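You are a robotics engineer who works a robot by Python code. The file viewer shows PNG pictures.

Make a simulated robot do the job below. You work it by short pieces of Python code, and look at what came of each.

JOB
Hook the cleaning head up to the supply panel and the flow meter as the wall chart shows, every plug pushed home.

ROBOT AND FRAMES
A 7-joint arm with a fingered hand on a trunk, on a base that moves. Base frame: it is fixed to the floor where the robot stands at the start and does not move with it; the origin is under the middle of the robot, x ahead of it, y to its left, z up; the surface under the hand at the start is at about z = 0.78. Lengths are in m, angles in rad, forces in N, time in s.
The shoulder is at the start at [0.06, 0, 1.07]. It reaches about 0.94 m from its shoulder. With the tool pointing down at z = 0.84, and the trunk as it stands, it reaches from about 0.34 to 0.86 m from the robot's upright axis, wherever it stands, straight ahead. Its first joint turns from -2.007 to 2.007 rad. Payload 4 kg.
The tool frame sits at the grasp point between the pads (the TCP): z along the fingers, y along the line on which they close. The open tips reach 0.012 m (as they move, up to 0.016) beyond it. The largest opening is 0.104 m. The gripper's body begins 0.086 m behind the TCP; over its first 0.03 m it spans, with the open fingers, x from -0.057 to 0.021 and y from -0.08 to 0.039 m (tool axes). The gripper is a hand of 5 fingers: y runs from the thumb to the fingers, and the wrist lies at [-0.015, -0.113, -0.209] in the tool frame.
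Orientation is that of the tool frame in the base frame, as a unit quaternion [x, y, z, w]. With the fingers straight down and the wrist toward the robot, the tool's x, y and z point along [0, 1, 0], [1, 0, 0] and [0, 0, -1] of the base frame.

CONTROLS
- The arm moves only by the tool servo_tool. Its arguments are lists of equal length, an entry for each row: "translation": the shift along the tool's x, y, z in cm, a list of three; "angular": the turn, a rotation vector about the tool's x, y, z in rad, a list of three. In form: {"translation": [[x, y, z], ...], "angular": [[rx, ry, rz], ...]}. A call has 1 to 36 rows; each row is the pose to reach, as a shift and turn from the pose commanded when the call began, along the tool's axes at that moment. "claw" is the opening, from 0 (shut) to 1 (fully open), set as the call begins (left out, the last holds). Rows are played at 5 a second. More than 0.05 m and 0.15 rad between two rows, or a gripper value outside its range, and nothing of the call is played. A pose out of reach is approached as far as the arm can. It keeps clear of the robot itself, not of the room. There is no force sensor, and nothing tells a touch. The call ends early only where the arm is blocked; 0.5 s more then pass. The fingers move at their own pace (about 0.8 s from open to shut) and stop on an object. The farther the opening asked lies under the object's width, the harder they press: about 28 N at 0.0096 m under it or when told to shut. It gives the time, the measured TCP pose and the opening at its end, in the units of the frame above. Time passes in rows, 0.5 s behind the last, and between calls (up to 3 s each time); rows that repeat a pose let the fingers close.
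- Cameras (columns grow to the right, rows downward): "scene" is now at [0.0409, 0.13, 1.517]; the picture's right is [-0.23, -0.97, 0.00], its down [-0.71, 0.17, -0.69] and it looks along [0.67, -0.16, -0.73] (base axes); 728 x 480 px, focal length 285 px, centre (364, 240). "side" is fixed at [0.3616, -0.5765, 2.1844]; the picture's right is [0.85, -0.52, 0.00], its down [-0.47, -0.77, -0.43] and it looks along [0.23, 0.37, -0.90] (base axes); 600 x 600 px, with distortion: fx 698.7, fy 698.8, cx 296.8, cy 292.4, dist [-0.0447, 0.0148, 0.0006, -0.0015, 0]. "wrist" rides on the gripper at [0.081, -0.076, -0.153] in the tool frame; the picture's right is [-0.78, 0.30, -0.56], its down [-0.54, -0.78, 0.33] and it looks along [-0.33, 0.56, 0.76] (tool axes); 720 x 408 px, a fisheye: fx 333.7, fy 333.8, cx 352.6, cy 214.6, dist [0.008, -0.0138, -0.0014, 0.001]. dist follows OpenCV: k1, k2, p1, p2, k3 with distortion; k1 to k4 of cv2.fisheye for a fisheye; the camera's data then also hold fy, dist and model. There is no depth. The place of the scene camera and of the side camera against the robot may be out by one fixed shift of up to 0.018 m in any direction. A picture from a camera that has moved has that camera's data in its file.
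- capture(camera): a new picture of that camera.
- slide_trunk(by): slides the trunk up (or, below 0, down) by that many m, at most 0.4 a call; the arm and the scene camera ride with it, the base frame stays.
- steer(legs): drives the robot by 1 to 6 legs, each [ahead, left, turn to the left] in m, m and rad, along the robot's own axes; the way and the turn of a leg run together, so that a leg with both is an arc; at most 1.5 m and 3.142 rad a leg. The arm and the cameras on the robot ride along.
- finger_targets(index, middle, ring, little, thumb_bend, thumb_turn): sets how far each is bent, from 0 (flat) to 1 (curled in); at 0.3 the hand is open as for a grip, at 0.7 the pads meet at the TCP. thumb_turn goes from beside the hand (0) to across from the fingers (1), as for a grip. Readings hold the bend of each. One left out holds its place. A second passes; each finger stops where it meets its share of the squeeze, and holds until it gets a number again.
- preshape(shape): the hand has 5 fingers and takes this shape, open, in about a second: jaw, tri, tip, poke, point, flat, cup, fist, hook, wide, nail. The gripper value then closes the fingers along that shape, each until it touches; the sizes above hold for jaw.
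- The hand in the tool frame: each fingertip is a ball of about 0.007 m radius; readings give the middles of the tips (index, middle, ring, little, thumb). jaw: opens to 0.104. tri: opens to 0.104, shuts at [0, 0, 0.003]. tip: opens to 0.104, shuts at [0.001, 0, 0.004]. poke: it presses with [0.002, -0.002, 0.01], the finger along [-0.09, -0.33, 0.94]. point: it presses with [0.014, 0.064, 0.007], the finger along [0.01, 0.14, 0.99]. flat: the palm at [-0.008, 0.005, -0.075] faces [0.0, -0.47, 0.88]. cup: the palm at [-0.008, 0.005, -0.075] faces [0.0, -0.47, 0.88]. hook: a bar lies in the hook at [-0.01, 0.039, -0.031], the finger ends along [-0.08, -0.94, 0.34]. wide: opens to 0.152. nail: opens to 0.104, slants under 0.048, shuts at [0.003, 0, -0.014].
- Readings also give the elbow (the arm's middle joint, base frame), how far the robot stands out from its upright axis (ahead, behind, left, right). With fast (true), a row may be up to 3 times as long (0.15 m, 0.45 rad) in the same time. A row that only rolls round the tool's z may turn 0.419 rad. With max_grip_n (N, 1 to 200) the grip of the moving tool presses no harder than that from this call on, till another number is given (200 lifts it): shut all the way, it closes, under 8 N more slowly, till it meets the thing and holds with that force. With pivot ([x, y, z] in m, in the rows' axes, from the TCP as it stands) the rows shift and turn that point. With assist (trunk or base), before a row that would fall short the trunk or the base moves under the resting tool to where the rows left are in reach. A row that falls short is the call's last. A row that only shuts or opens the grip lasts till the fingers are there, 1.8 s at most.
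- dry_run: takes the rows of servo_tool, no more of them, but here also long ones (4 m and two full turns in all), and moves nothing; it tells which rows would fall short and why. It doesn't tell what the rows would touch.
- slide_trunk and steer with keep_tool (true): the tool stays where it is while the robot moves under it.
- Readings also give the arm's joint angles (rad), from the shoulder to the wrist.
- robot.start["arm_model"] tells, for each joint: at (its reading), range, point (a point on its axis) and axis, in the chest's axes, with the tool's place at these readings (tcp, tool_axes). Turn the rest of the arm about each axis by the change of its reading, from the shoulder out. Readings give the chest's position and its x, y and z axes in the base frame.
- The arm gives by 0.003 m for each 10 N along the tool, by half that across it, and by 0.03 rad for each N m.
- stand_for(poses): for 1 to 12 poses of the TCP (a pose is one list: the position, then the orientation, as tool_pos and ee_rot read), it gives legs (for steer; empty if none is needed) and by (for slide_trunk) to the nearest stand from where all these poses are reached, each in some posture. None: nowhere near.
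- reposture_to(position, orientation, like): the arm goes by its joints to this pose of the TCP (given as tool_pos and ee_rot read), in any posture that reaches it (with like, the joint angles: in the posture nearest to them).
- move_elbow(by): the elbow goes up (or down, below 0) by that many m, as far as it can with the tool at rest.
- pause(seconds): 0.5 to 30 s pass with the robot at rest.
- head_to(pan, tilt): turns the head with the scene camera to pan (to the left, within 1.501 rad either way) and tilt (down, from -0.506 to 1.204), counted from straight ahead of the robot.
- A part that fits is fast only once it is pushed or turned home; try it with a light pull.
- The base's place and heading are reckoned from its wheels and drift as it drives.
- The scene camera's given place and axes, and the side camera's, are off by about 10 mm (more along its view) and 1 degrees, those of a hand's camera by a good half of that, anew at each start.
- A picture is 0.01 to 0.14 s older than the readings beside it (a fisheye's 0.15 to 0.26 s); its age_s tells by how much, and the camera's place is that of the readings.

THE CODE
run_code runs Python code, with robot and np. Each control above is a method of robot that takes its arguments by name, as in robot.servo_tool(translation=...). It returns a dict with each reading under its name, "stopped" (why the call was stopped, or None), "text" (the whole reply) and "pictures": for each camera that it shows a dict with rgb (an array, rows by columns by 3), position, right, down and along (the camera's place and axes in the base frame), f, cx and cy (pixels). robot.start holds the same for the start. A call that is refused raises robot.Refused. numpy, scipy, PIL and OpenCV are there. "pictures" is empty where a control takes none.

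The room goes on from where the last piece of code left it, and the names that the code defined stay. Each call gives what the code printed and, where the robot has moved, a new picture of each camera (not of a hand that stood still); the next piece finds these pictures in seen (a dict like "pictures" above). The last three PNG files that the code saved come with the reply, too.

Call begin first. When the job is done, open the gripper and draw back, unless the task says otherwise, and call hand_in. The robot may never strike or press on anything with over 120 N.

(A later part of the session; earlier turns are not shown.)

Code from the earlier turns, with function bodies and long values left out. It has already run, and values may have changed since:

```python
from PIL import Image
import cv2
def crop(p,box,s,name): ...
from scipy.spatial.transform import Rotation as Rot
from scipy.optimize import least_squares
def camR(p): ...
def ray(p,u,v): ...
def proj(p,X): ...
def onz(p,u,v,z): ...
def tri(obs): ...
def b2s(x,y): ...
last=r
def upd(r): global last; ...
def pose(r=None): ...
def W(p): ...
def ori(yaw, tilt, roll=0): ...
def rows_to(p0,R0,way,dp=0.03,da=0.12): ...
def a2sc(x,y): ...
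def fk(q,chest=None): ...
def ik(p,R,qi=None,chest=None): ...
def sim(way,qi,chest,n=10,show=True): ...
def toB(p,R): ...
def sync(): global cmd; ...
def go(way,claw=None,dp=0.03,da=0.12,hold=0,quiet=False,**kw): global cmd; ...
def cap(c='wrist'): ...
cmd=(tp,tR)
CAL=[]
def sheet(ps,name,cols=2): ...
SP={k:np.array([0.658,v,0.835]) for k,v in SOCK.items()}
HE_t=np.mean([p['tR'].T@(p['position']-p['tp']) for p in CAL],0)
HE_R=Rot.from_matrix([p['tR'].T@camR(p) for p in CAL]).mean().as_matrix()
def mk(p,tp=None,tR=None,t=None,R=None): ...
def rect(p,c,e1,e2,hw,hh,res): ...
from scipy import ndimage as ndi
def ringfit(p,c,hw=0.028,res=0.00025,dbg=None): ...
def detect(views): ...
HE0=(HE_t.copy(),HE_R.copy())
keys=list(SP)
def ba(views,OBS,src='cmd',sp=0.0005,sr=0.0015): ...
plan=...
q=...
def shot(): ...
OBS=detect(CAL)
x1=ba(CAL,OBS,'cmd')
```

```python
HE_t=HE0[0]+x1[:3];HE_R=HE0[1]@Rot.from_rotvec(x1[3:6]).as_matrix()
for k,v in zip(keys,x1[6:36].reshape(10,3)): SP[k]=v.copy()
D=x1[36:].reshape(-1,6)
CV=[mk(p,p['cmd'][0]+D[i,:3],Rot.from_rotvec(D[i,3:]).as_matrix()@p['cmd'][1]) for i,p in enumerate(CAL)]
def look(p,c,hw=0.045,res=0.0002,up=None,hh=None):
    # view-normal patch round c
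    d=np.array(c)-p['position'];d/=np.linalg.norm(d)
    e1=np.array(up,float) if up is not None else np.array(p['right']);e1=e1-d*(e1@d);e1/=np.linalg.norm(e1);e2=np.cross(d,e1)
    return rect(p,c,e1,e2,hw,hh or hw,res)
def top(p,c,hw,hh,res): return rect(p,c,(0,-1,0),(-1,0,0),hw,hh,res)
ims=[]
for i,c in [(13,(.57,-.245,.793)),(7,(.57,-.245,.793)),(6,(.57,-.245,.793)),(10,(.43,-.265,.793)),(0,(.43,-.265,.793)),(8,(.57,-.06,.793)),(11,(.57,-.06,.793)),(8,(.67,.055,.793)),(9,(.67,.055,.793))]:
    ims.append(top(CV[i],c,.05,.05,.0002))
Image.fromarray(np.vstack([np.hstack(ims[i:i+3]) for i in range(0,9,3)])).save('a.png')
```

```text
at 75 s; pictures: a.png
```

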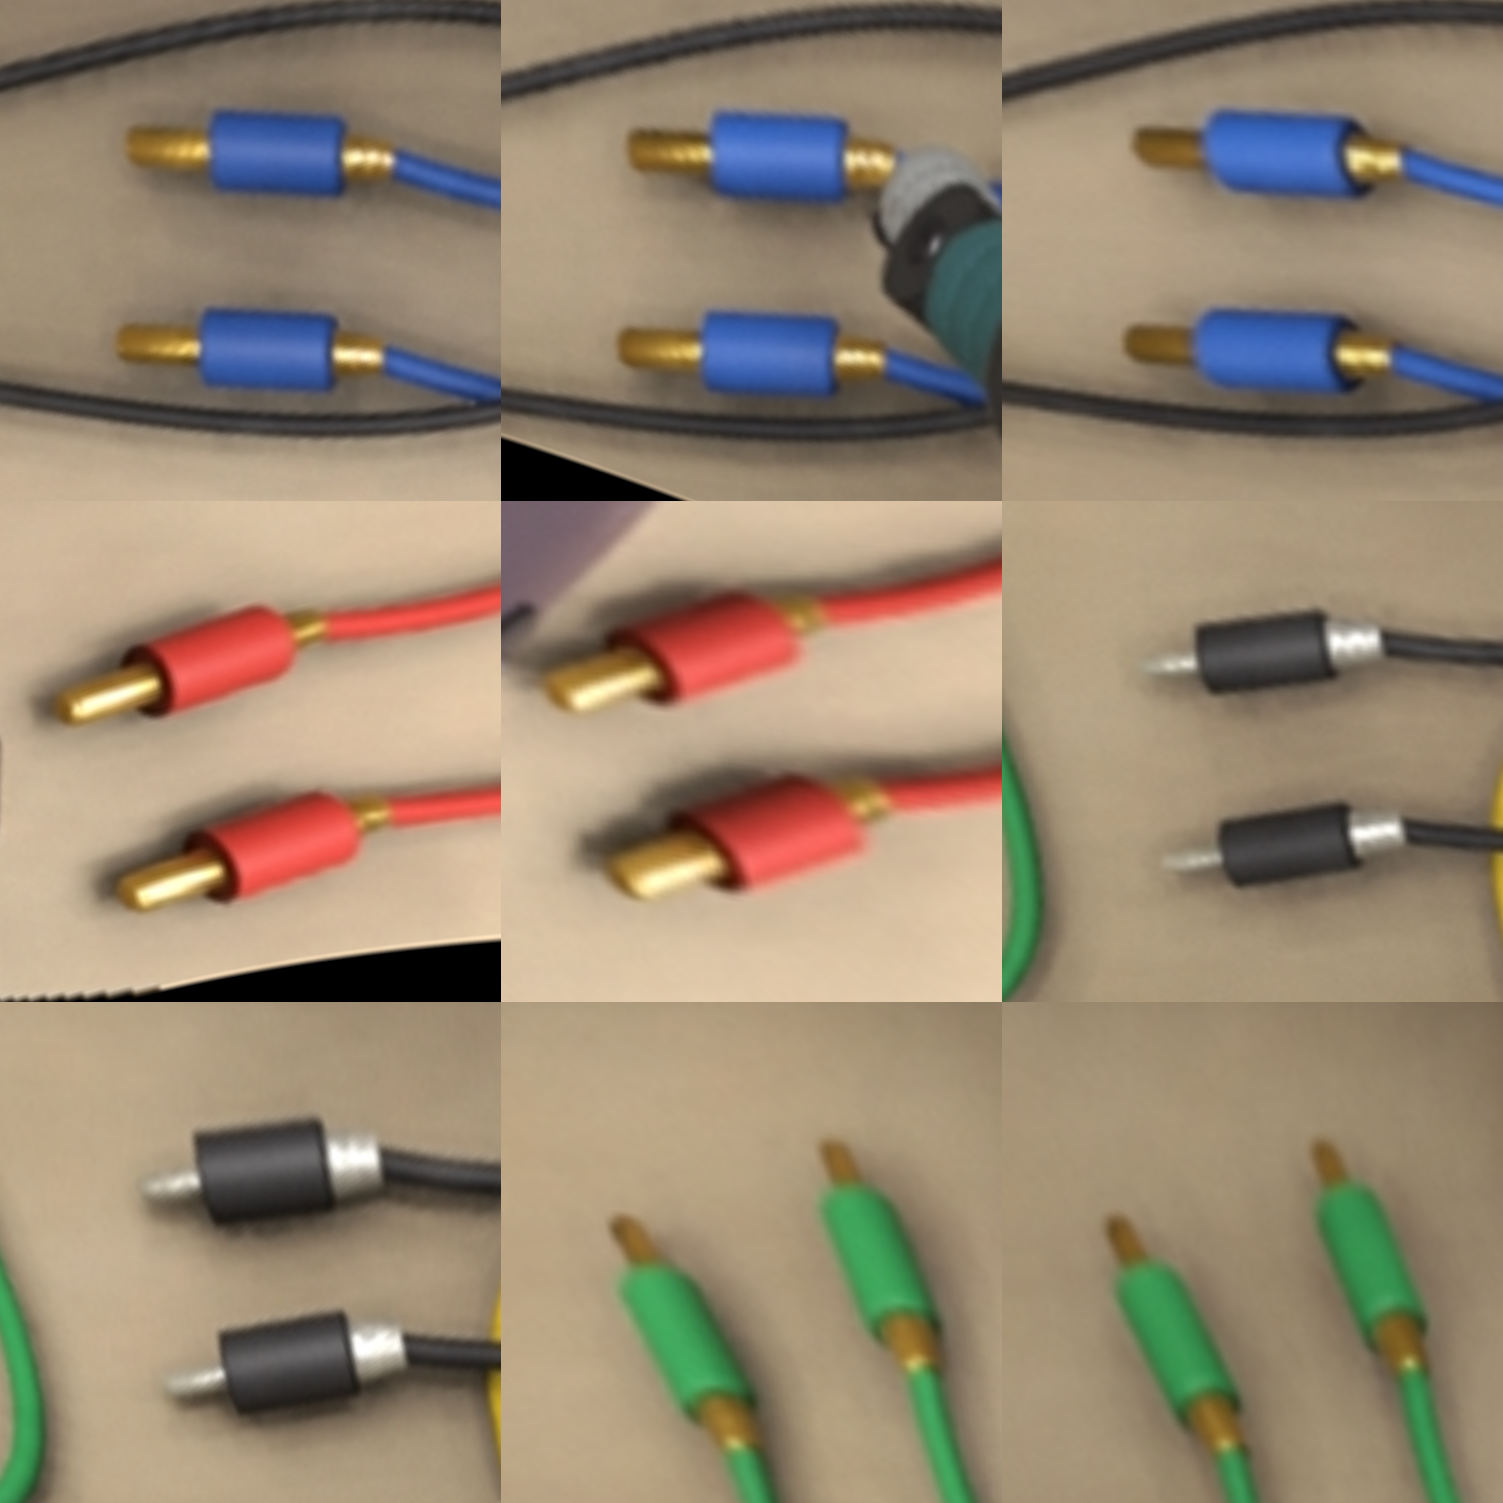

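```python
def axis(yaw,pit):
    y,p=np.radians(yaw),np.radians(pit);return np.array([np.cos(y)*np.cos(p),np.sin(y)*np.cos(p),np.sin(p)])
# dims: Lb, rb, Lp, rp, Lf, rf
DIM={'blue':[.026,.0075,.0165,.0035,.01,.0035],'red':[.026,.0075,.0165,.0035,.01,.0035],'black':[.026,.006,.012,.002,.01,.0038],'green':[.026,.0065,.014,.0028,.01,.0035],'yellow':[.026,.0065,.014,.0028,.01,.0035]}
def contour(c,a,dm,o):
    Lb,rb,Lp,rp,Lf,rf=dm
    v=o-c;va=v@a;vp=v-va*a;dist=np.linalg.norm(vp);u=vp/dist;w=np.cross(a,u)
    P=[];N=[];tag=[]
    def side(s0,s1,r,n,t):
        al=np.arccos(r/dist)
        for sg in (1,-1):
            nn=np.cos(al)*u+sg*np.sin(al)*w
            for s in np.linspace(s0,s1,n): P.append(c+a*s+r*nn);N.append(nn);tag.append(t)
    def rim(s,r,sgn,t):
        for ph in np.linspace(0,2*np.pi,28,endpoint=False):
            nn=np.cos(ph)*u+np.sin(ph)*w
            P.append(c+a*s+r*nn);N.append(nn*0.5+a*sgn);tag.append(t)
    side(-Lb/2+.002,Lb/2-.002,rb,12,'bs');side(Lb/2+.002,Lb/2+Lp-rp,rp,8,'ps');side(-Lb/2-Lf+.001,-Lb/2-.002,rf,4,'fs')
    rim(Lb/2,rb,1,'bf');rim(-Lb/2,rb,-1,'br')
    ct=c+a*(Lb/2+Lp-rp);d=(o-ct)/np.linalg.norm(o-ct);e=a-d*(a@d);e/=np.linalg.norm(e);f=np.cross(d,e)
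    for ph in np.linspace(-1.1,1.1,7):
        nn=np.cos(ph)*e+np.sin(ph)*f;P.append(ct+rp*nn);N.append(nn);tag.append('pt')
    return np.array(P),np.array(N),np.array(tag)
def inside(X,c,a,dm,eps=0.0002):
    Lb,rb,Lp,rp,Lf,rf=dm;s=(X-c)@a;r=np.linalg.norm(X-c-s[...,None]*a,axis=-1)
    return ((np.abs(s)<Lb/2-eps/4)&(r<rb-eps/4))|((s>0)&(s<Lb/2+Lp-rp)&(r<rp-eps))|((s<0)&(s>-Lb/2-Lf)&(r<rf-eps))
def edges(p,c,a,dm,rng=3.0,mask=None):
    o=p['position'];P,N,tag=contour(c,a,dm,o)
    d=o-P;d/=np.linalg.norm(d,axis=1)[:,None];ts=np.arange(0.0004,0.04,0.0004)
    vis=~inside(P[:,None]+d[:,None]*ts[None,:,None],c,a,dm).any(1)
    beh=inside(P[:,None]-d[:,None]*ts[None,:,None],c,a,dm).any(1)
    uv=proj(p,P);n=proj(p,P+N*1e-4)-uv
    for t in ('bf','br'):
        i=np.where(tag==t)[0];tg=np.roll(uv[i],-1,0)-np.roll(uv[i],1,0);n[i]=np.stack([tg[:,1],-tg[:,0]],1)
        vis[i]&=~beh[i]          # silhouette only
    for t in ('bs','ps','fs'):
        i=np.where(tag==t)[0];tg=proj(p,P[i]+a*1e-4)-uv[i];n[i]=np.stack([tg[:,1],-tg[:,0]],1)
    n/=np.linalg.norm(n,axis=1)[:,None]
    if 'lab' not in p: p['lab']=cv2.cvtColor(p['rgb'].astype(np.float32)/255,cv2.COLOR_RGB2LAB)
    s=np.arange(-rng-.5,rng+.51,0.125);xy=uv[:,None]+n[:,None]*s[None,:,None]
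    pr=np.stack([ndi.map_coordinates(p['lab'][...,k],[xy[...,1],xy[...,0]],order=3,mode='nearest') for k in range(3)],-1)
    g=np.linalg.norm(pr[:,8:]-pr[:,:-8],axis=-1);s2=s[4:-4]
    j=(g*np.exp(-0.5*(s2/(rng*1.2))**2)).argmax(1);gm=g[np.arange(len(j)),j]
    ok=vis&(gm>4)&(j>0)&(j<len(s2)-1)&(uv[:,0]>2)&(uv[:,0]<p['rgb'].shape[1]-3)&(uv[:,1]>2)&(uv[:,1]<p['rgb'].shape[0]-3)
    if mask is not None: ok&=mask(P,tag,uv)
    return np.where(ok)[0],(uv+n*s2[j][:,None])[ok],n[ok]
def fitplug(views,c,yaw,pit,dm,free=False,prior=None,mask=None,rngs=(4,3,2,1.5,1.5)):
    x=np.r_[c,yaw,pit,dm];nf=11 if free else 5;x00=x.copy()
    for rg in rngs:
        E=[edges(p,x[:3],axis(x[3],x[4]),x[5:],rg,mask) for p in views]
        def f(y):
            z=np.r_[y,x[nf:]];e=[]
            for p,(i,t,n) in zip(views,E):
                P=contour(z[:3],axis(z[3],z[4]),z[5:],p['position'])[0][i];e.append(((proj(p,P)-t)*n).sum(1))
            e.append((z[:3]-x00[:3])/0.02);e.append((z[3:5]-x00[3:5])/60)
            if free: e.append((z[5:]-x00[5:])/0.003)
            if prior is not None: e.append(prior(z))
            return np.concatenate(e)
        s=least_squares(f,x[:nf],loss='cauchy',f_scale=0.4,x_scale=np.r_[[.001]*3,1,1,[.001]*6][:nf]);x[:nf]=s.x
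    return x,np.median(np.abs(s.fun)),len(s.fun)
def drawplug(p,x,hw=0.04,s=8,extra=(),center=None):
    c=proj(p,x[:3] if center is None else center)[0];R=int(hw/np.linalg.norm(x[:3]-p['position'])*p['f'])
    s=max(2,int(round(300/R)));u0,v0=int(c[0])-R,int(c[1])-R
    M=np.array([[s,0,(-u0+.5)*s-.5],[0,s,(-v0+.5)*s-.5]],float)
    im=cv2.warpAffine(p['rgb'],M,(2*R*s,2*R*s),flags=cv2.INTER_CUBIC)
    P,N,tag=contour(x[:3],axis(x[3],x[4]),x[5:],p['position'])
    for Q,col in [(P,(255,0,255))]+list(extra):
        for q in proj(p,Q):
            q=M@np.r_[q,1];cv2.circle(im,(int(q[0]*16),int(q[1]*16)),24,col,-1,cv2.LINE_AA,4)
    return cv2.resize(im,(600,600),interpolation=cv2.INTER_AREA)
def T2W(c,x,y): return np.array([c[0]-((y%501)-250)*.0002,c[1]-((x%501)-250)*.0002,c[2]])
init={'b1':('blue',T2W((.57,-.245,.793),278,153),88,[13,7,6,0]),'b2':('blue',T2W((.57,-.245,.793),268,350),88,[13,7,6]),
'r1':('red',T2W((.43,-.265,.793),212,661),108,[10,0]),'r2':('red',T2W((.43,-.265,.793),277,847),108,[10,0]),
'k1':('black',T2W((.57,-.06,.793),1264,651),97,[8,11,7,17]),'k2':('black',T2W((.57,-.06,.793),1288,845),97,[8,11]),
'g1':('green',T2W((.67,.055,.793),880,1262),20,[8,9,11,17,7]),'g2':('green',T2W((.67,.055,.793),688,1340),28,[8,9,11,7])}
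PL={};ims=[]
for k,(col,c,y,vs) in init.items():
    x,e,n=fitplug([CV[i] for i in vs],c,y,0,DIM[col],free=True);PL[k]=x;print(k,x[:5],(x[5:]*1000).round(1),round(e,2),n)
    ims.append(cv2.resize(drawplug(CV[vs[0]],x),(400,400)))
Image.fromarray(np.vstack([np.hstack(ims[:4]),np.hstack(ims[4:])])).save('a.png')
```

```text
b1 [ 0.5908 -0.25    0.7886 87.133   0.3512] [24.8  7.7 18.8  3.7 10.   1.3] 0.12 307
b2 [ 0.5509 -0.2479  0.7881 87.1436  0.6001] [24.7  7.8 18.9  3.8 10.   1.3] 0.13 236
code14:11: RuntimeWarning: invalid value encountered in arccos
  al=np.arccos(r/dist)
r1 [  0.4486  -0.2595   0.788  109.8503   3.5952] [25.5  7.7 16.9  1.4 10.   3.8] 0.13 155
r2 [  0.4108  -0.2728   0.7875 107.6509   2.6241] [26.   7.6 16.9  0.  10.   0. ] 0.12 168
k1 [ 0.5922 -0.0614  0.7867 97.5616  0.4363] [25.6  6.7 12.   1.  10.   1.6] 0.13 315
k2 [ 0.5527 -0.0664  0.7868 98.272  -2.3477] [25.3  6.8 14.5  1.  10.   1.2] 0.14 163
g1 [ 0.6701  0.0327  0.7875 22.1797 -1.0828] [25.5  6.7 15.5  2.7 10.   3.8] 0.13 362
g2 [ 0.6539  0.072   0.7877 26.2072  3.1403] [25.3  6.7 15.5  2.8 10.   3.7] 0.13 294
at 75 s; pictures: a.png
```

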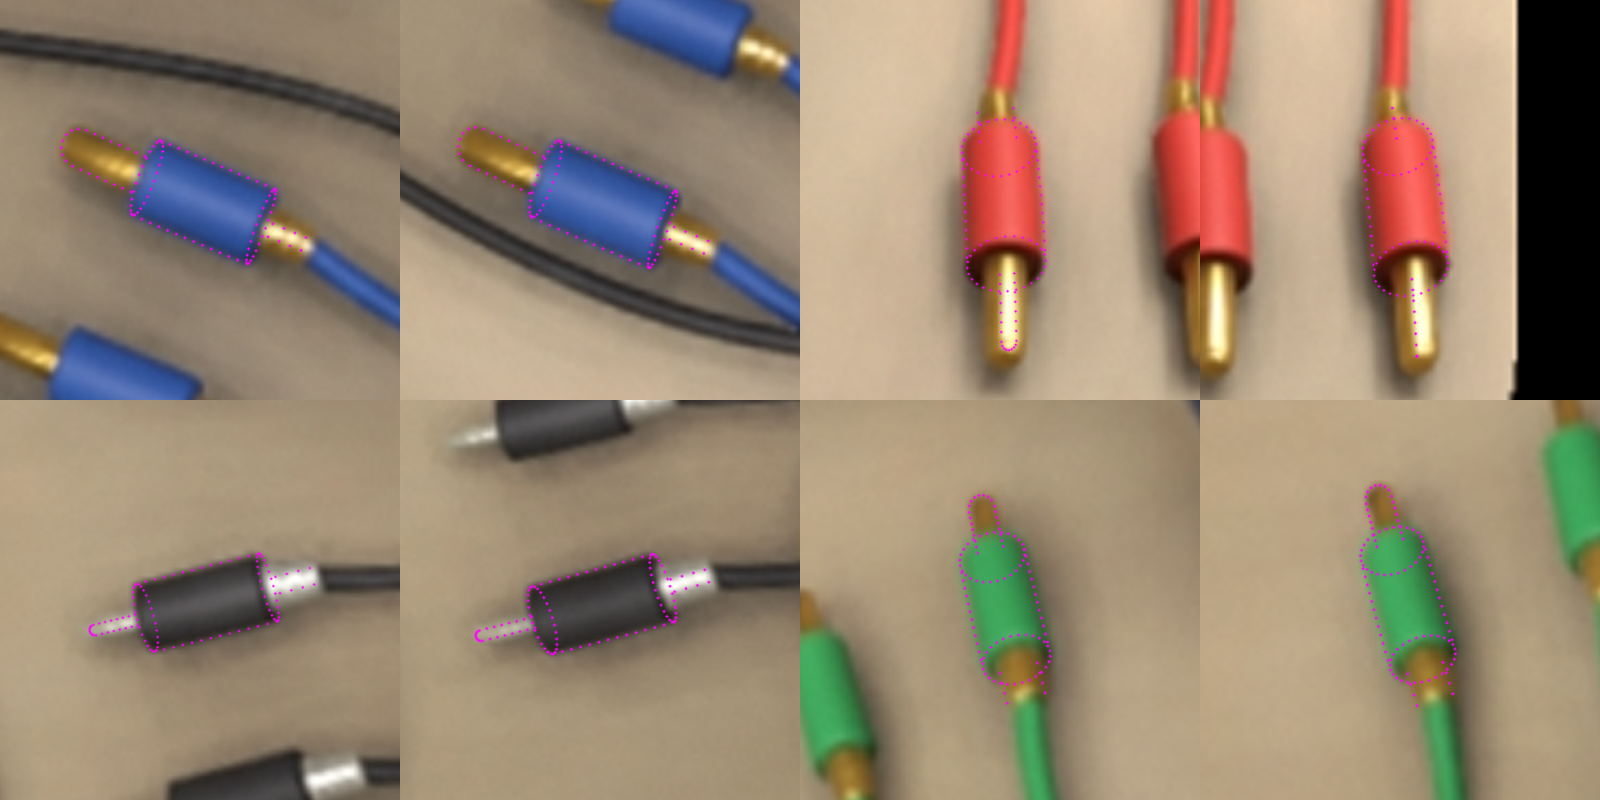

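```python
DIM={'blue':[.025,.0077,.0188,.0038,.01,.0036],'red':[.025,.0077,.0188,.0038,.01,.0036],'black':[.0254,.0067,.0135,.002,.01,.0037],'green':[.0254,.0067,.0155,.0028,.01,.0037],'yellow':[.0254,.0067,.0155,.0028,.01,.0037]}
TIPC=np.array([0,-0.0005,0.0035])
def grasp_pose(x,tilt,back=0.002,dz=0,roll=0):
    R=ori(x[3],tilt,roll);c=np.array(x[:3])-axis(x[3],0)*back+[0,0,dz]
    return c-R@TIPC,R
x=PL['r1'].copy();x[5:]=DIM['red']
p,R=grasp_pose(x,35,dz=0.05)
go([((.52,-.2,.90),ori(60,35)),(p+[0,0,.03],R),(p,R)],claw=0.27)
v=mk(shot());print(last['fingertips'])
x2,e,n=fitplug([v,CV[10],CV[0]],x[:3],x[3],0,DIM['red']);print(x2,e,n)
Image.fromarray(drawplug(v,x2,hw=0.06)).save('a.png')
crop(v,(290,170,470,370),6,'b.png')
```

```text
at [ 0.451  -0.2614  0.8404] err mm [ 0.6  1.7 -0.5] deg [ 0.16  0.24 -0.1 ] gap 0.0247 q [0.628, 0.897, 0.188, 1.979, -1.812, -0.735, 1.265]
[[0.0, 0.0212, 0.0038], [-0.0087, -0.0045, -0.0468], [-0.0256, -0.0065, -0.0567], [-0.0373, -0.0077, -0.0622], [0.0, -0.0222, 0.0034]]
[  0.4491  -0.2598   0.7878 107.6412   0.1832   0.025    0.0077   0.0188   0.0038   0.01     0.0036] 0.2508907251754874 201
at 80 s; pictures: scene, wrist, side, a.png, b.png
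```

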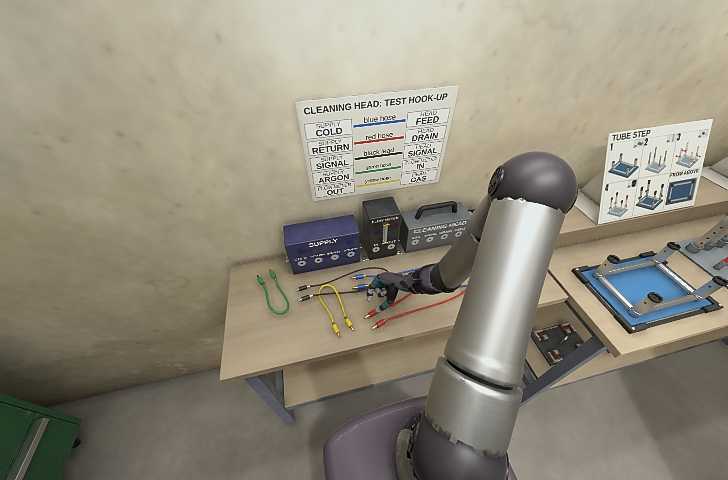

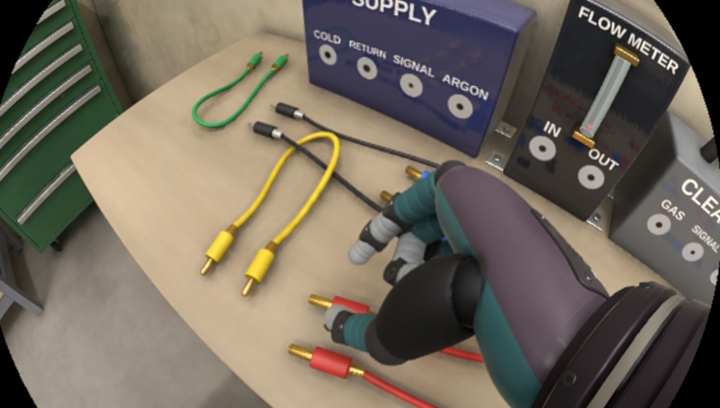

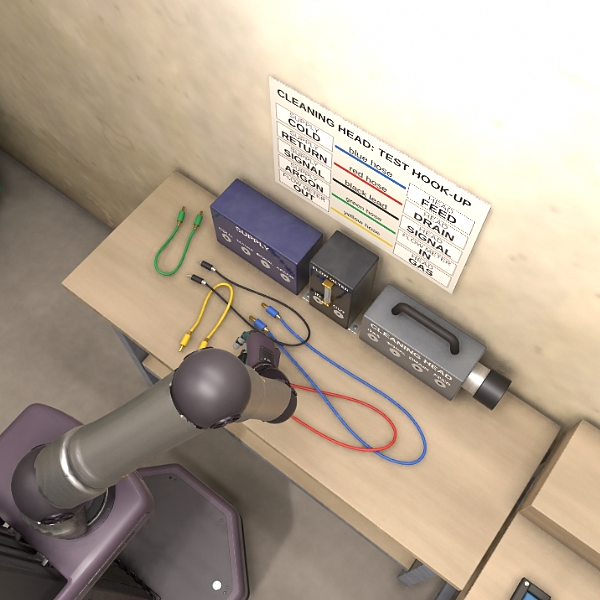

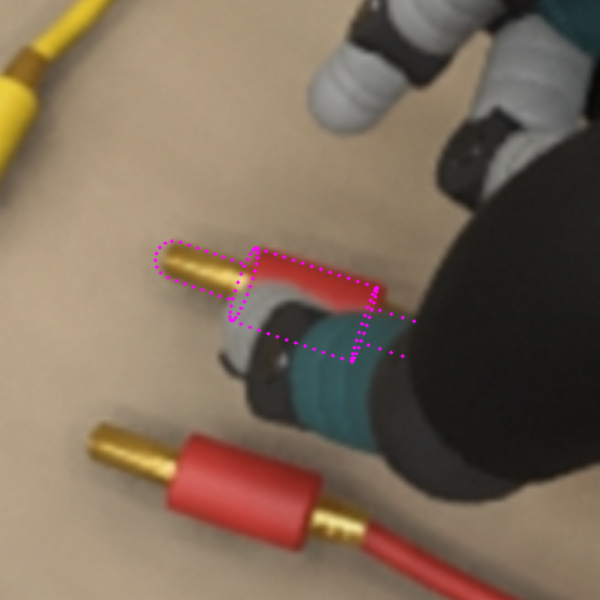

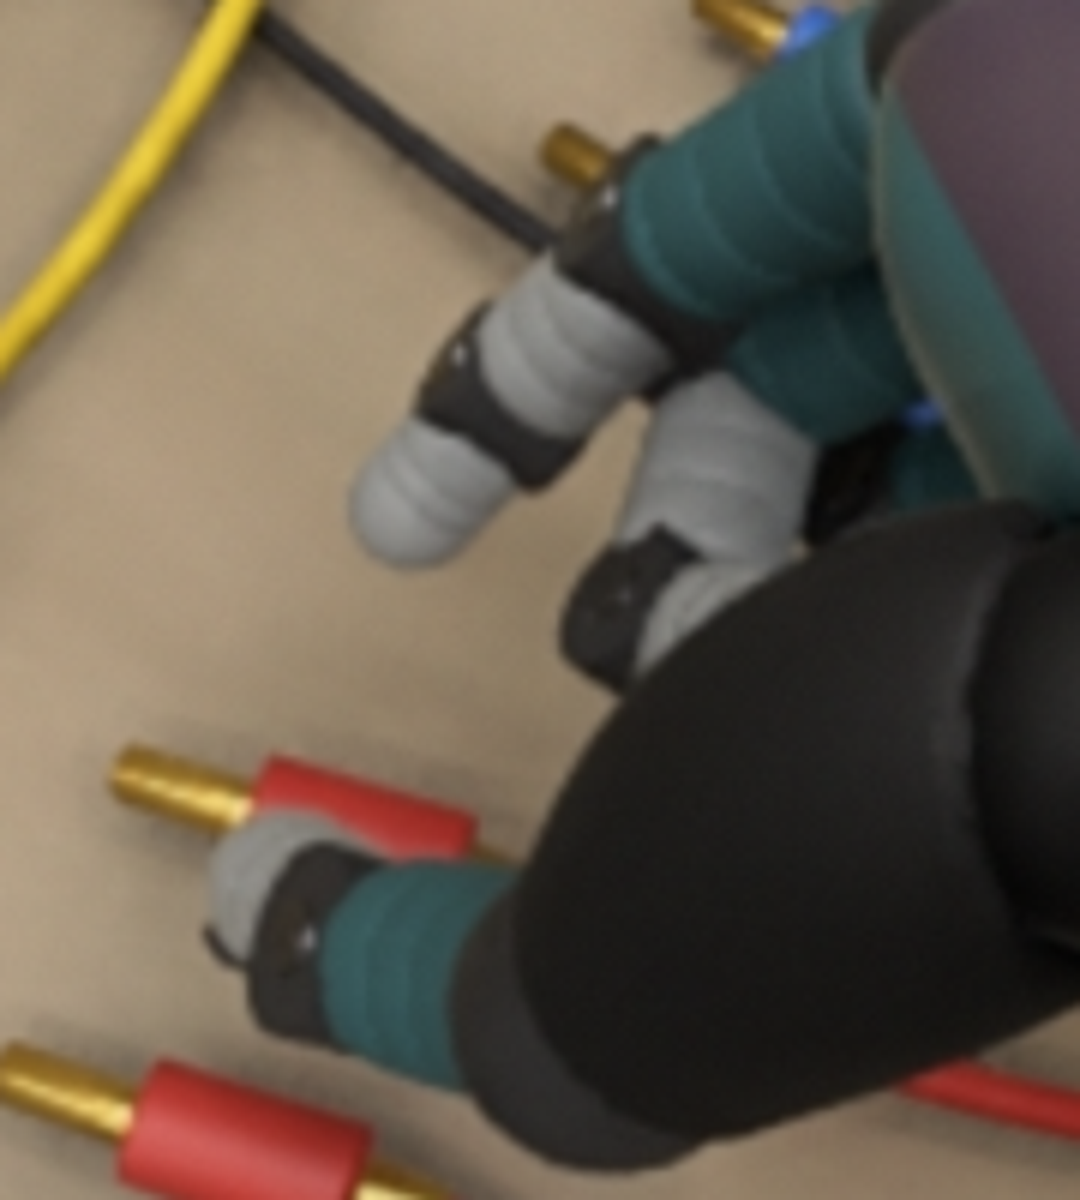

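```python
def refine(p,sp=0.0006,sr=0.002,verbose=True,only=None):
    q=mk(p);O=[]
    for k,c in SP.items():
        if only and k not in only: continue
        uv=proj(q,c)[0];d=c-q['position']
        if not(15<uv[0]<700 and 15<uv[1]<392) or np.linalg.norm(d)>0.45 or d[0]/np.linalg.norm(d)<0.12: continue
        X,R_,s,e=ringfit(q,c)
        if s>0.7 and e<0.0007 and np.linalg.norm(X-c)<0.007: O.append((k,proj(q,X)[0]))
    def g(x): return mk(p,p['cmd'][0]+x[:3],Rot.from_rotvec(x[3:]).as_matrix()@p['cmd'][1])
    def f(x):
        qq=g(x);return np.r_[np.ravel([(proj(qq,SP[k])[0]-uv)/0.2 for k,uv in O]),x[:3]/sp,x[3:]/sr]
    s=least_squares(f,np.zeros(6),x_scale=0.001);qq=g(s.x)
    qq['ep']=p['cmd'][0]+s.x[:3];qq['eR']=Rot.from_rotvec(s.x[3:]).as_matrix()@p['cmd'][1]
    if verbose: print('refine',[o[0] for o in O],(s.x*1000).round(1),'cost',round(s.cost,1))
    return qq
v=refine(v)
ft=np.array(last['fingertips']);print(proj(v,v['ep']+ft[[0,4]]@v['eR'].T))
x2,e,n=fitplug([v,CV[10],CV[0]],x[:3],x[3],0,DIM['red']);print(x2,e,n)
x=x2;x[2]=0.7878
p,R=grasp_pose(x,35,dz=0.0)
go([(p+[0,0,.015],R)],dp=0.02)
go([(p,R)],dp=0.005)
v0=refine(shot());print(last['fingertips'],last['bend'])
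x3,e,n=fitplug([v0],x[:3],x[3],0,DIM['red'],prior=lambda z:np.array([(z[2]-.7878)/.0001,z[4]/.1]));print(x3,e,n)
Image.fromarray(drawplug(v0,x3,hw=0.05)).save('a.png')
```

```text
refine ['COLD', 'RETURN', 'SSIG', 'ARGON', 'IN', 'OUT', 'GAS', 'HSIG'] [-0.4  0.7 -0.4  3.   0.8 -1. ] cost 2.9
[[358.6201 253.0027]
 [336.6222 317.6171]]
[  0.4491  -0.26     0.7877 107.7911   0.0398   0.025    0.0077   0.0188   0.0038   0.01     0.0036] 0.2374759676273938 199
at [ 0.4506 -0.2636  0.8052] err mm [-0.2  0.  -0.5] deg [ 0.12  0.01 -0.09] gap 0.0247 q [0.646, 1.005, 0.201, 1.955, -1.717, -0.696, 1.143]
at [ 0.4515 -0.2638  0.7916] err mm [ 0.8 -0.1  0.9] deg [ 0.12  0.01 -0.09] gap 0.025 q [0.646, 1.045, 0.201, 1.936, -1.702, -0.691, 1.114]
refine ['COLD', 'RETURN', 'SSIG', 'ARGON', 'IN', 'OUT', 'GAS'] [ 0.4  0.1  0.5  1.6 -1.1 -0.1] cost 1.3
[[0.0003, 0.0209, 0.0034], [-0.0087, -0.0045, -0.0468], [-0.0256, -0.0065, -0.0567], [-0.0373, -0.0077, -0.0622], [0.0013, -0.0223, 0.0028]] [0.59, 0.93, 0.95, 0.96, 0.58, 1.0]
[  0.4498  -0.2599   0.7878 108.8878  -0.       0.025    0.0077   0.0188   0.0038   0.01     0.0036] 0.12162499247398983 81
at 83 s; pictures: scene, wrist, side, a.png
```

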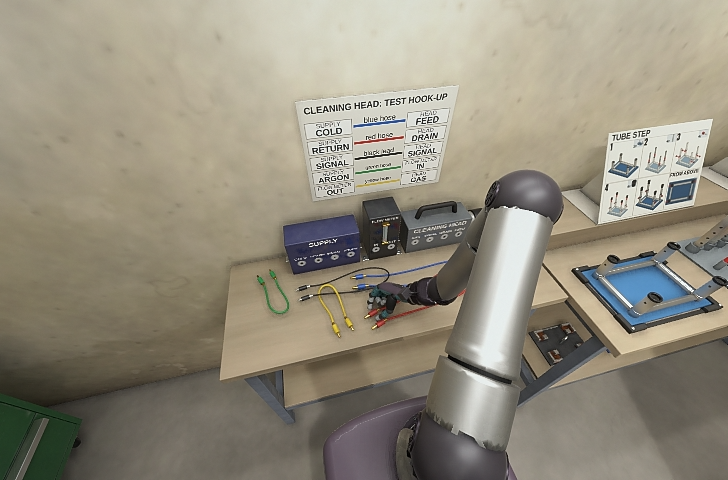

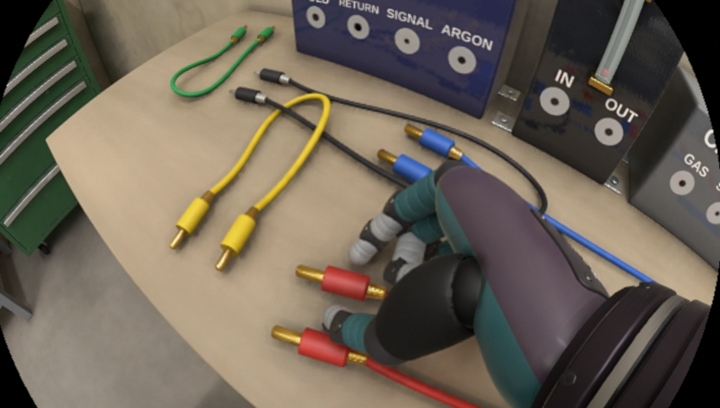

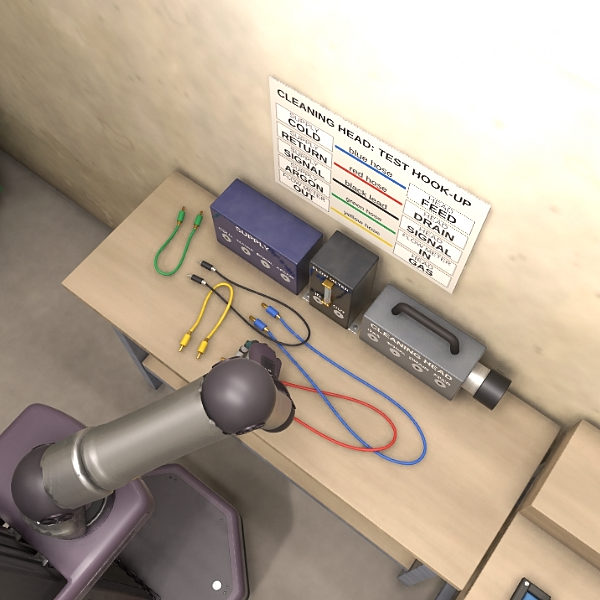

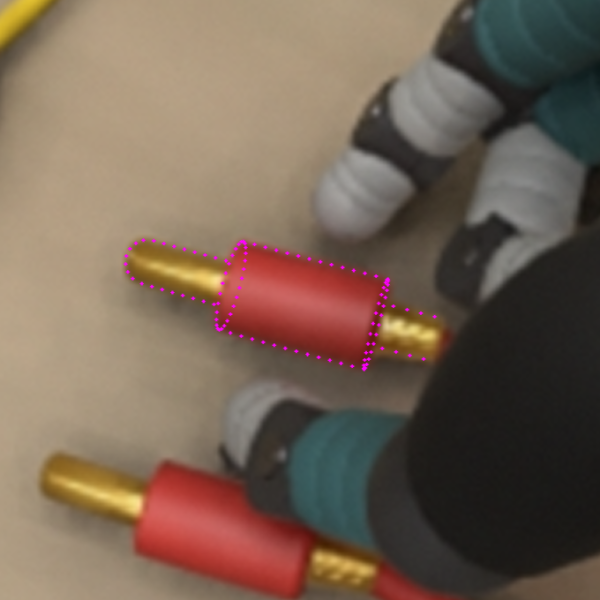

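```python
def toolview(p):
    q=dict(p);q['position']=HE_t.copy();q['right'],q['down'],q['along']=HE_R.T;return q
def GF(tilt):  # tool -> grip frame (x plug axis, z up, origin TCP)
    return ori(0,tilt)
def gview(p,tilt):
    G=GF(tilt);q=dict(p);q['position']=G@HE_t;q['right'],q['down'],q['along']=(G@HE_R).T;return q
def inhand(p,col,x0,tilt,sig=(.0015,.001,4),show=None,ref=None):
    g=gview(p,tilt);ref=x0 if ref is None else ref
    x,e,n=fitplug([g],x0[:3],x0[3],x0[4],DIM[col],prior=lambda z:np.array([(z[2]-ref[2])/sig[0],(z[4]-ref[4])/sig[2]])*0.3)
    tip=x[:3]+axis(x[3],x[4])*(x[5]/2+x[7])
    print('inhand c',(x[:3]*1000).round(1),'yaw,pit',x[3:5].round(1),'tip',(tip*1000).round(1),'px',proj(g,tip)[0].round(1),'res',round(e,2),n)
    im=drawplug(g,x,hw=0.045)
    if show: Image.fromarray(im).save(show)
    return x,im
def tips(tilt): 
    f=np.array(last['fingertips'])[[0,4]]@GF(tilt).T*1000;print('tips',f.round(1).tolist(),'gap',last['finger_gap'],last['bend'])
TILT=35
G=GF(TILT);xg=x3.copy();xg[:3]=G@v0['eR'].T@(x3[:3]-v0['ep']);xg[3]=x3[3]-x[3];xg[4]=0;print(xg)
h0,i0=inhand(v0,'red',xg,TILT)
go((cmd[0],None),claw=0.0,max_grip_n=6,hold=4);tips(TILT)
v1=shot();h1,i1=inhand(v1,'red',h0,TILT)
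go((cmd[0],None),claw=0.0,max_grip_n=28,hold=4);tips(TILT)
v2=shot();h2,i2=inhand(v2,'red',h1,TILT)
Image.fromarray(np.hstack([i0,i1,i2])).save('a.png')
```

```text
[ 0.0039  0.0002 -0.0034  1.0967  0.      0.025   0.0077  0.0188  0.0038  0.01    0.0036]
inhand c [ 3.9  0.2 -3.4] yaw,pit [ 1.1 -0. ] tip [35.2  0.8 -3.4] px [295.5 269.1] res 0.12 81
at [ 0.451  -0.2628  0.7911] err mm [0.3 0.8 0.4] deg [ 0.1   0.14 -0.  ] gap 0.0196 q [0.644, 1.049, 0.201, 1.934, -1.7, -0.689, 1.11]
tips [[2.4, -13.8, -1.7], [1.2, 12.9, -1.1]] gap 0.0196 [0.65, 0.98, 0.99, 1.0, 0.63, 1.0]
inhand c [ 3.6 -0.  -2.7] yaw,pit [ 0.2 -0.8] tip [34.8  0.1 -3.2] px [296.4 268.1] res 0.13 79
at [ 0.4509 -0.2629  0.7913] err mm [0.1 0.8 0.6] deg [ 0.1   0.14 -0.  ] gap 0.0127 q [0.646, 1.049, 0.201, 1.934, -1.7, -0.689, 1.11]
tips [[2.6, -12.0, -2.0], [1.7, 10.7, -1.2]] gap 0.0127 [0.66, 1.0, 1.0, 1.0, 0.65, 1.0]
inhand c [ 3.2  0.3 -2.2] yaw,pit [-0.4 -0.7] tip [34.5  0.1 -2.5] px [296.8 267.8] res 0.13 68
at 87 s; pictures: scene, wrist, side, a.png
```

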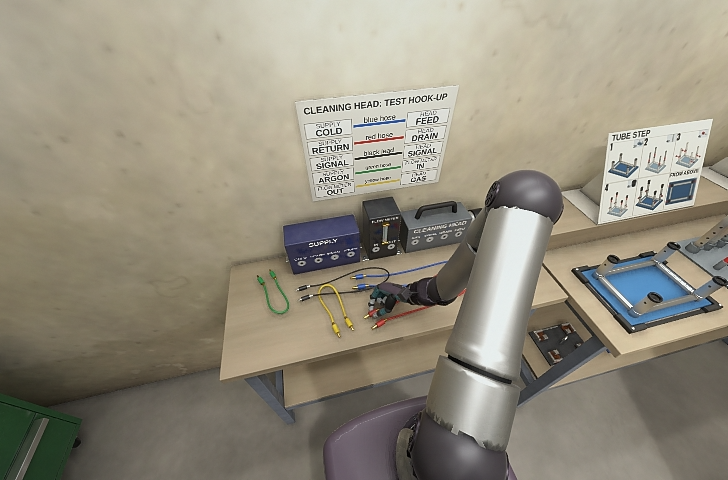

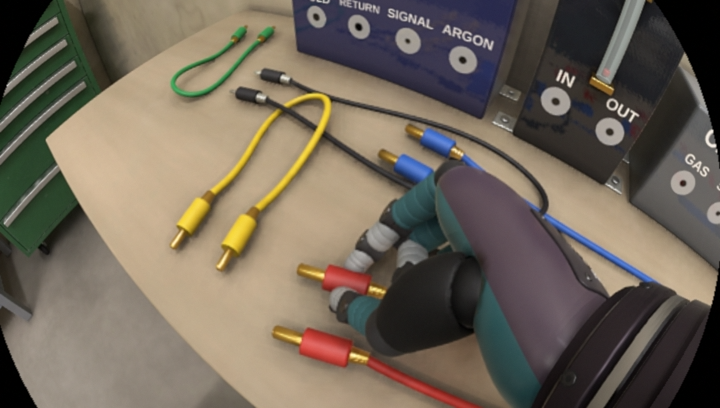

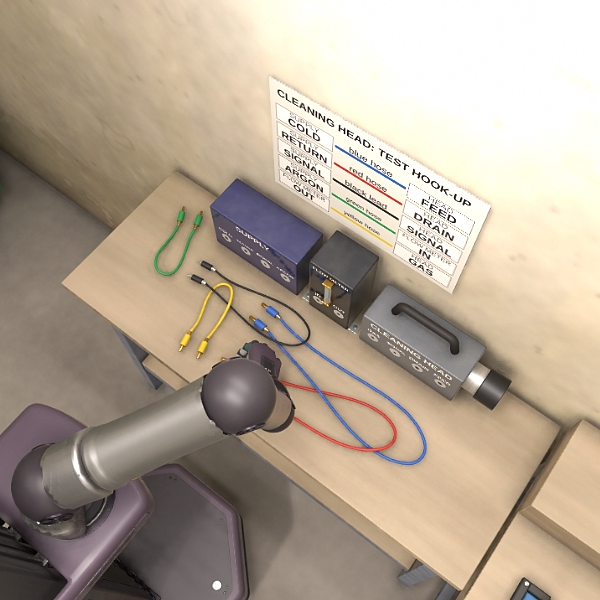

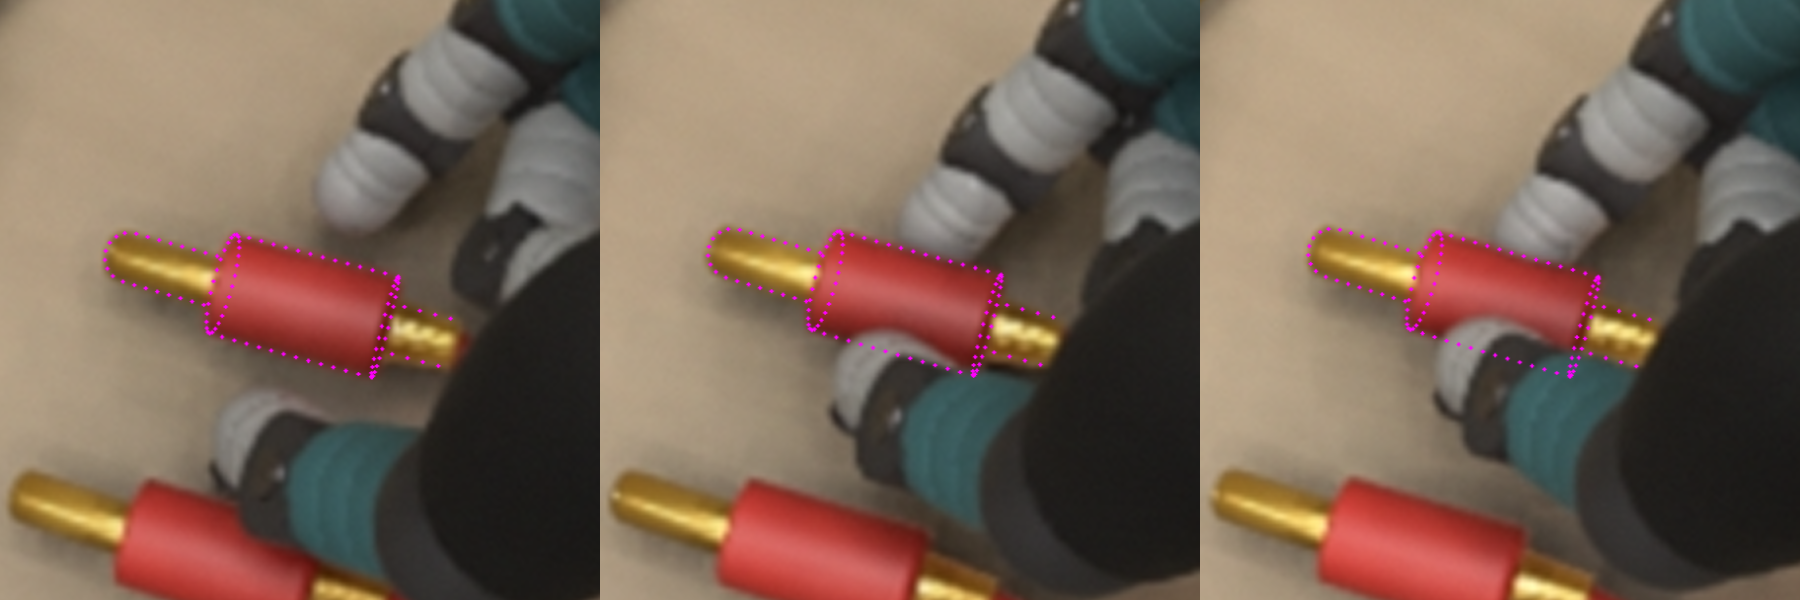

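```python
go((cmd[0]+[0,0,.015],None),dp=0.005);tips(TILT)
v3=shot();h3,i3=inhand(v3,'red',h2,TILT,ref=h0)
go((cmd[0]+[0,0,.06],None),dp=0.015);tips(TILT)
v4=shot();h4,i4=inhand(v4,'red',h3,TILT,ref=h0)
Image.fromarray(np.hstack([i2,i3,i4])).save('a.png')
```

```text
at [ 0.4504 -0.2629  0.807 ] err mm [-0.3  0.7  1.3] deg [ 0.02  0.06 -0.02] gap 0.013 q [0.654, 1.005, 0.213, 1.957, -1.723, -0.688, 1.145]
tips [[2.6, -12.0, -2.0], [1.1, 12.8, -2.1]] gap 0.013 [0.66, 1.0, 1.0, 1.0, 0.65, 1.0]
inhand c [ 3.  -0.2 -6. ] yaw,pit [-1.9 -0.5] tip [34.3 -1.2 -6.2] px [298.7 268.7] res 0.34 64
at [ 0.4516 -0.2643  0.8652] err mm [ 0.8 -0.7 -0.5] deg [ 0.1   0.14 -0.  ] gap 0.0135 q [0.628, 0.82, 0.188, 2.018, -1.799, -0.738, 1.311]
tips [[2.8, -12.4, -1.7], [1.8, 12.0, -1.5]] gap 0.0135 [0.66, 1.0, 1.0, 1.0, 0.65, 1.0]
inhand c [ 3.8  1.3 -0.3] yaw,pit [0.9 2.5] tip [35.1  1.8  1. ] px [294.  267.2] res 0.14 71
at 91 s; pictures: scene, wrist, side, a.png
```

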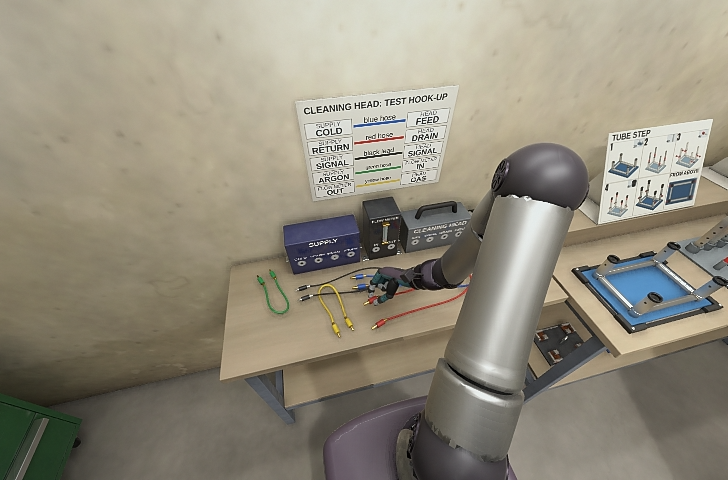

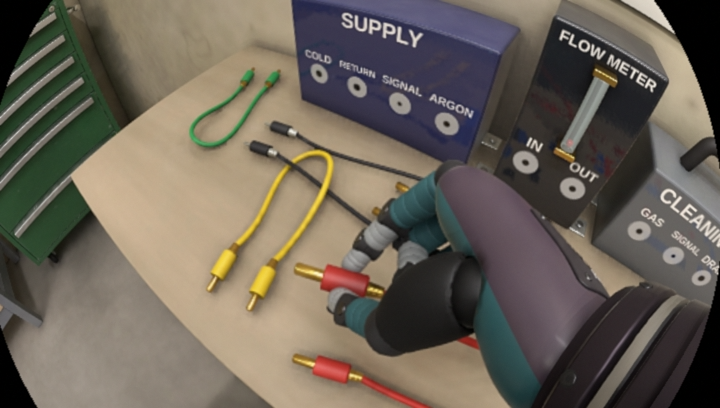

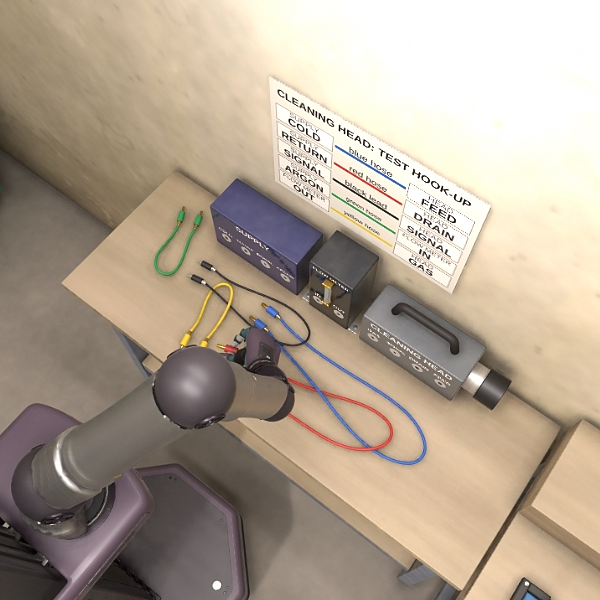

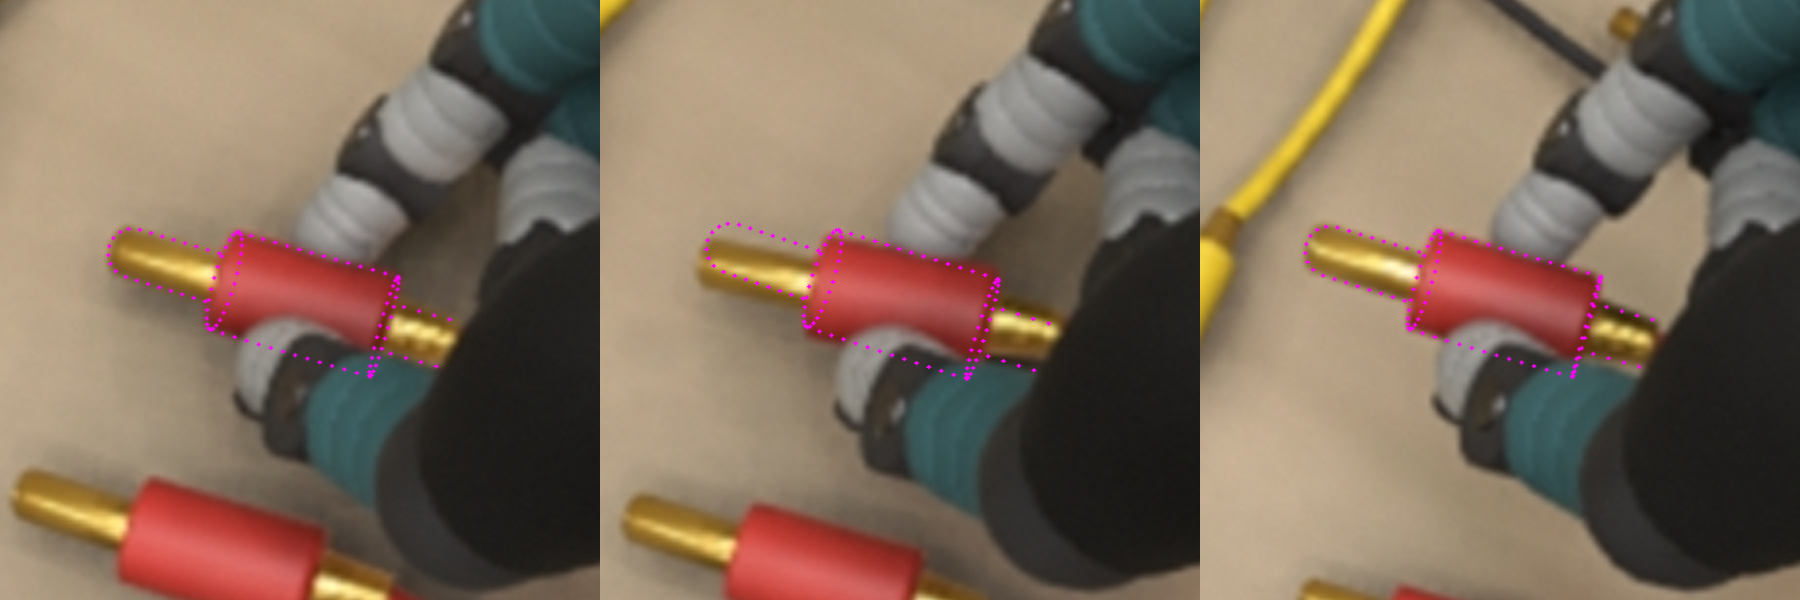

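```python
s=SP['DRAIN']
go([((.50,-.36,.875),ori(80,TILT)),((.55,-.50,.87),ori(35,TILT)),((.585,s[1],.85),ori(0,TILT)),((.59,s[1],s[2]+.003),ori(0,TILT))],dp=0.02,da=0.1);tips(TILT)
v5=refine(shot());h5,i5=inhand(v5,'red',h4,TILT,ref=h0)
sv=cap('side');cv_=cap('scene')
def zoom(p,X,R=30,size=600):
    c=proj(p,X)[0];s=size/(2*R);M=np.array([[s,0,-(c[0]-R)*s],[0,s,-(c[1]-R)*s]])
    return cv2.warpAffine(p['rgb'],M,(size,size),flags=cv2.INTER_CUBIC)
Image.fromarray(np.hstack([i5,zoom(sv,cmd[0]+[.02,0,0]),zoom(cv_,cmd[0]+[.02,0,0],25)])).save('a.png')
```

```text
at [ 0.5915 -0.577   0.8388] err mm [ 1.5 -0.3 -0. ] deg [ 0.06  0.04 -0.02] gap 0.014 q [0.141, 1.037, -0.426, 1.702, 0.483, -0.295, 1.033]
tips [[2.3, -12.2, -1.9], [2.4, 12.2, -0.4]] gap 0.014 [0.67, 1.0, 1.0, 1.0, 0.66, 1.0]
refine ['HSIG', 'DRAIN', 'FEED'] [ 0.1  0.4 -0.6  1.2  0.4 -1. ] cost 1.5
inhand c [ 3.8  1.2 -3.2] yaw,pit [-6.2  7.2] tip [34.7 -2.1  0.8] px [297.1 262. ] res 0.14 68
at 96 s; pictures: scene, wrist, side, a.png
```

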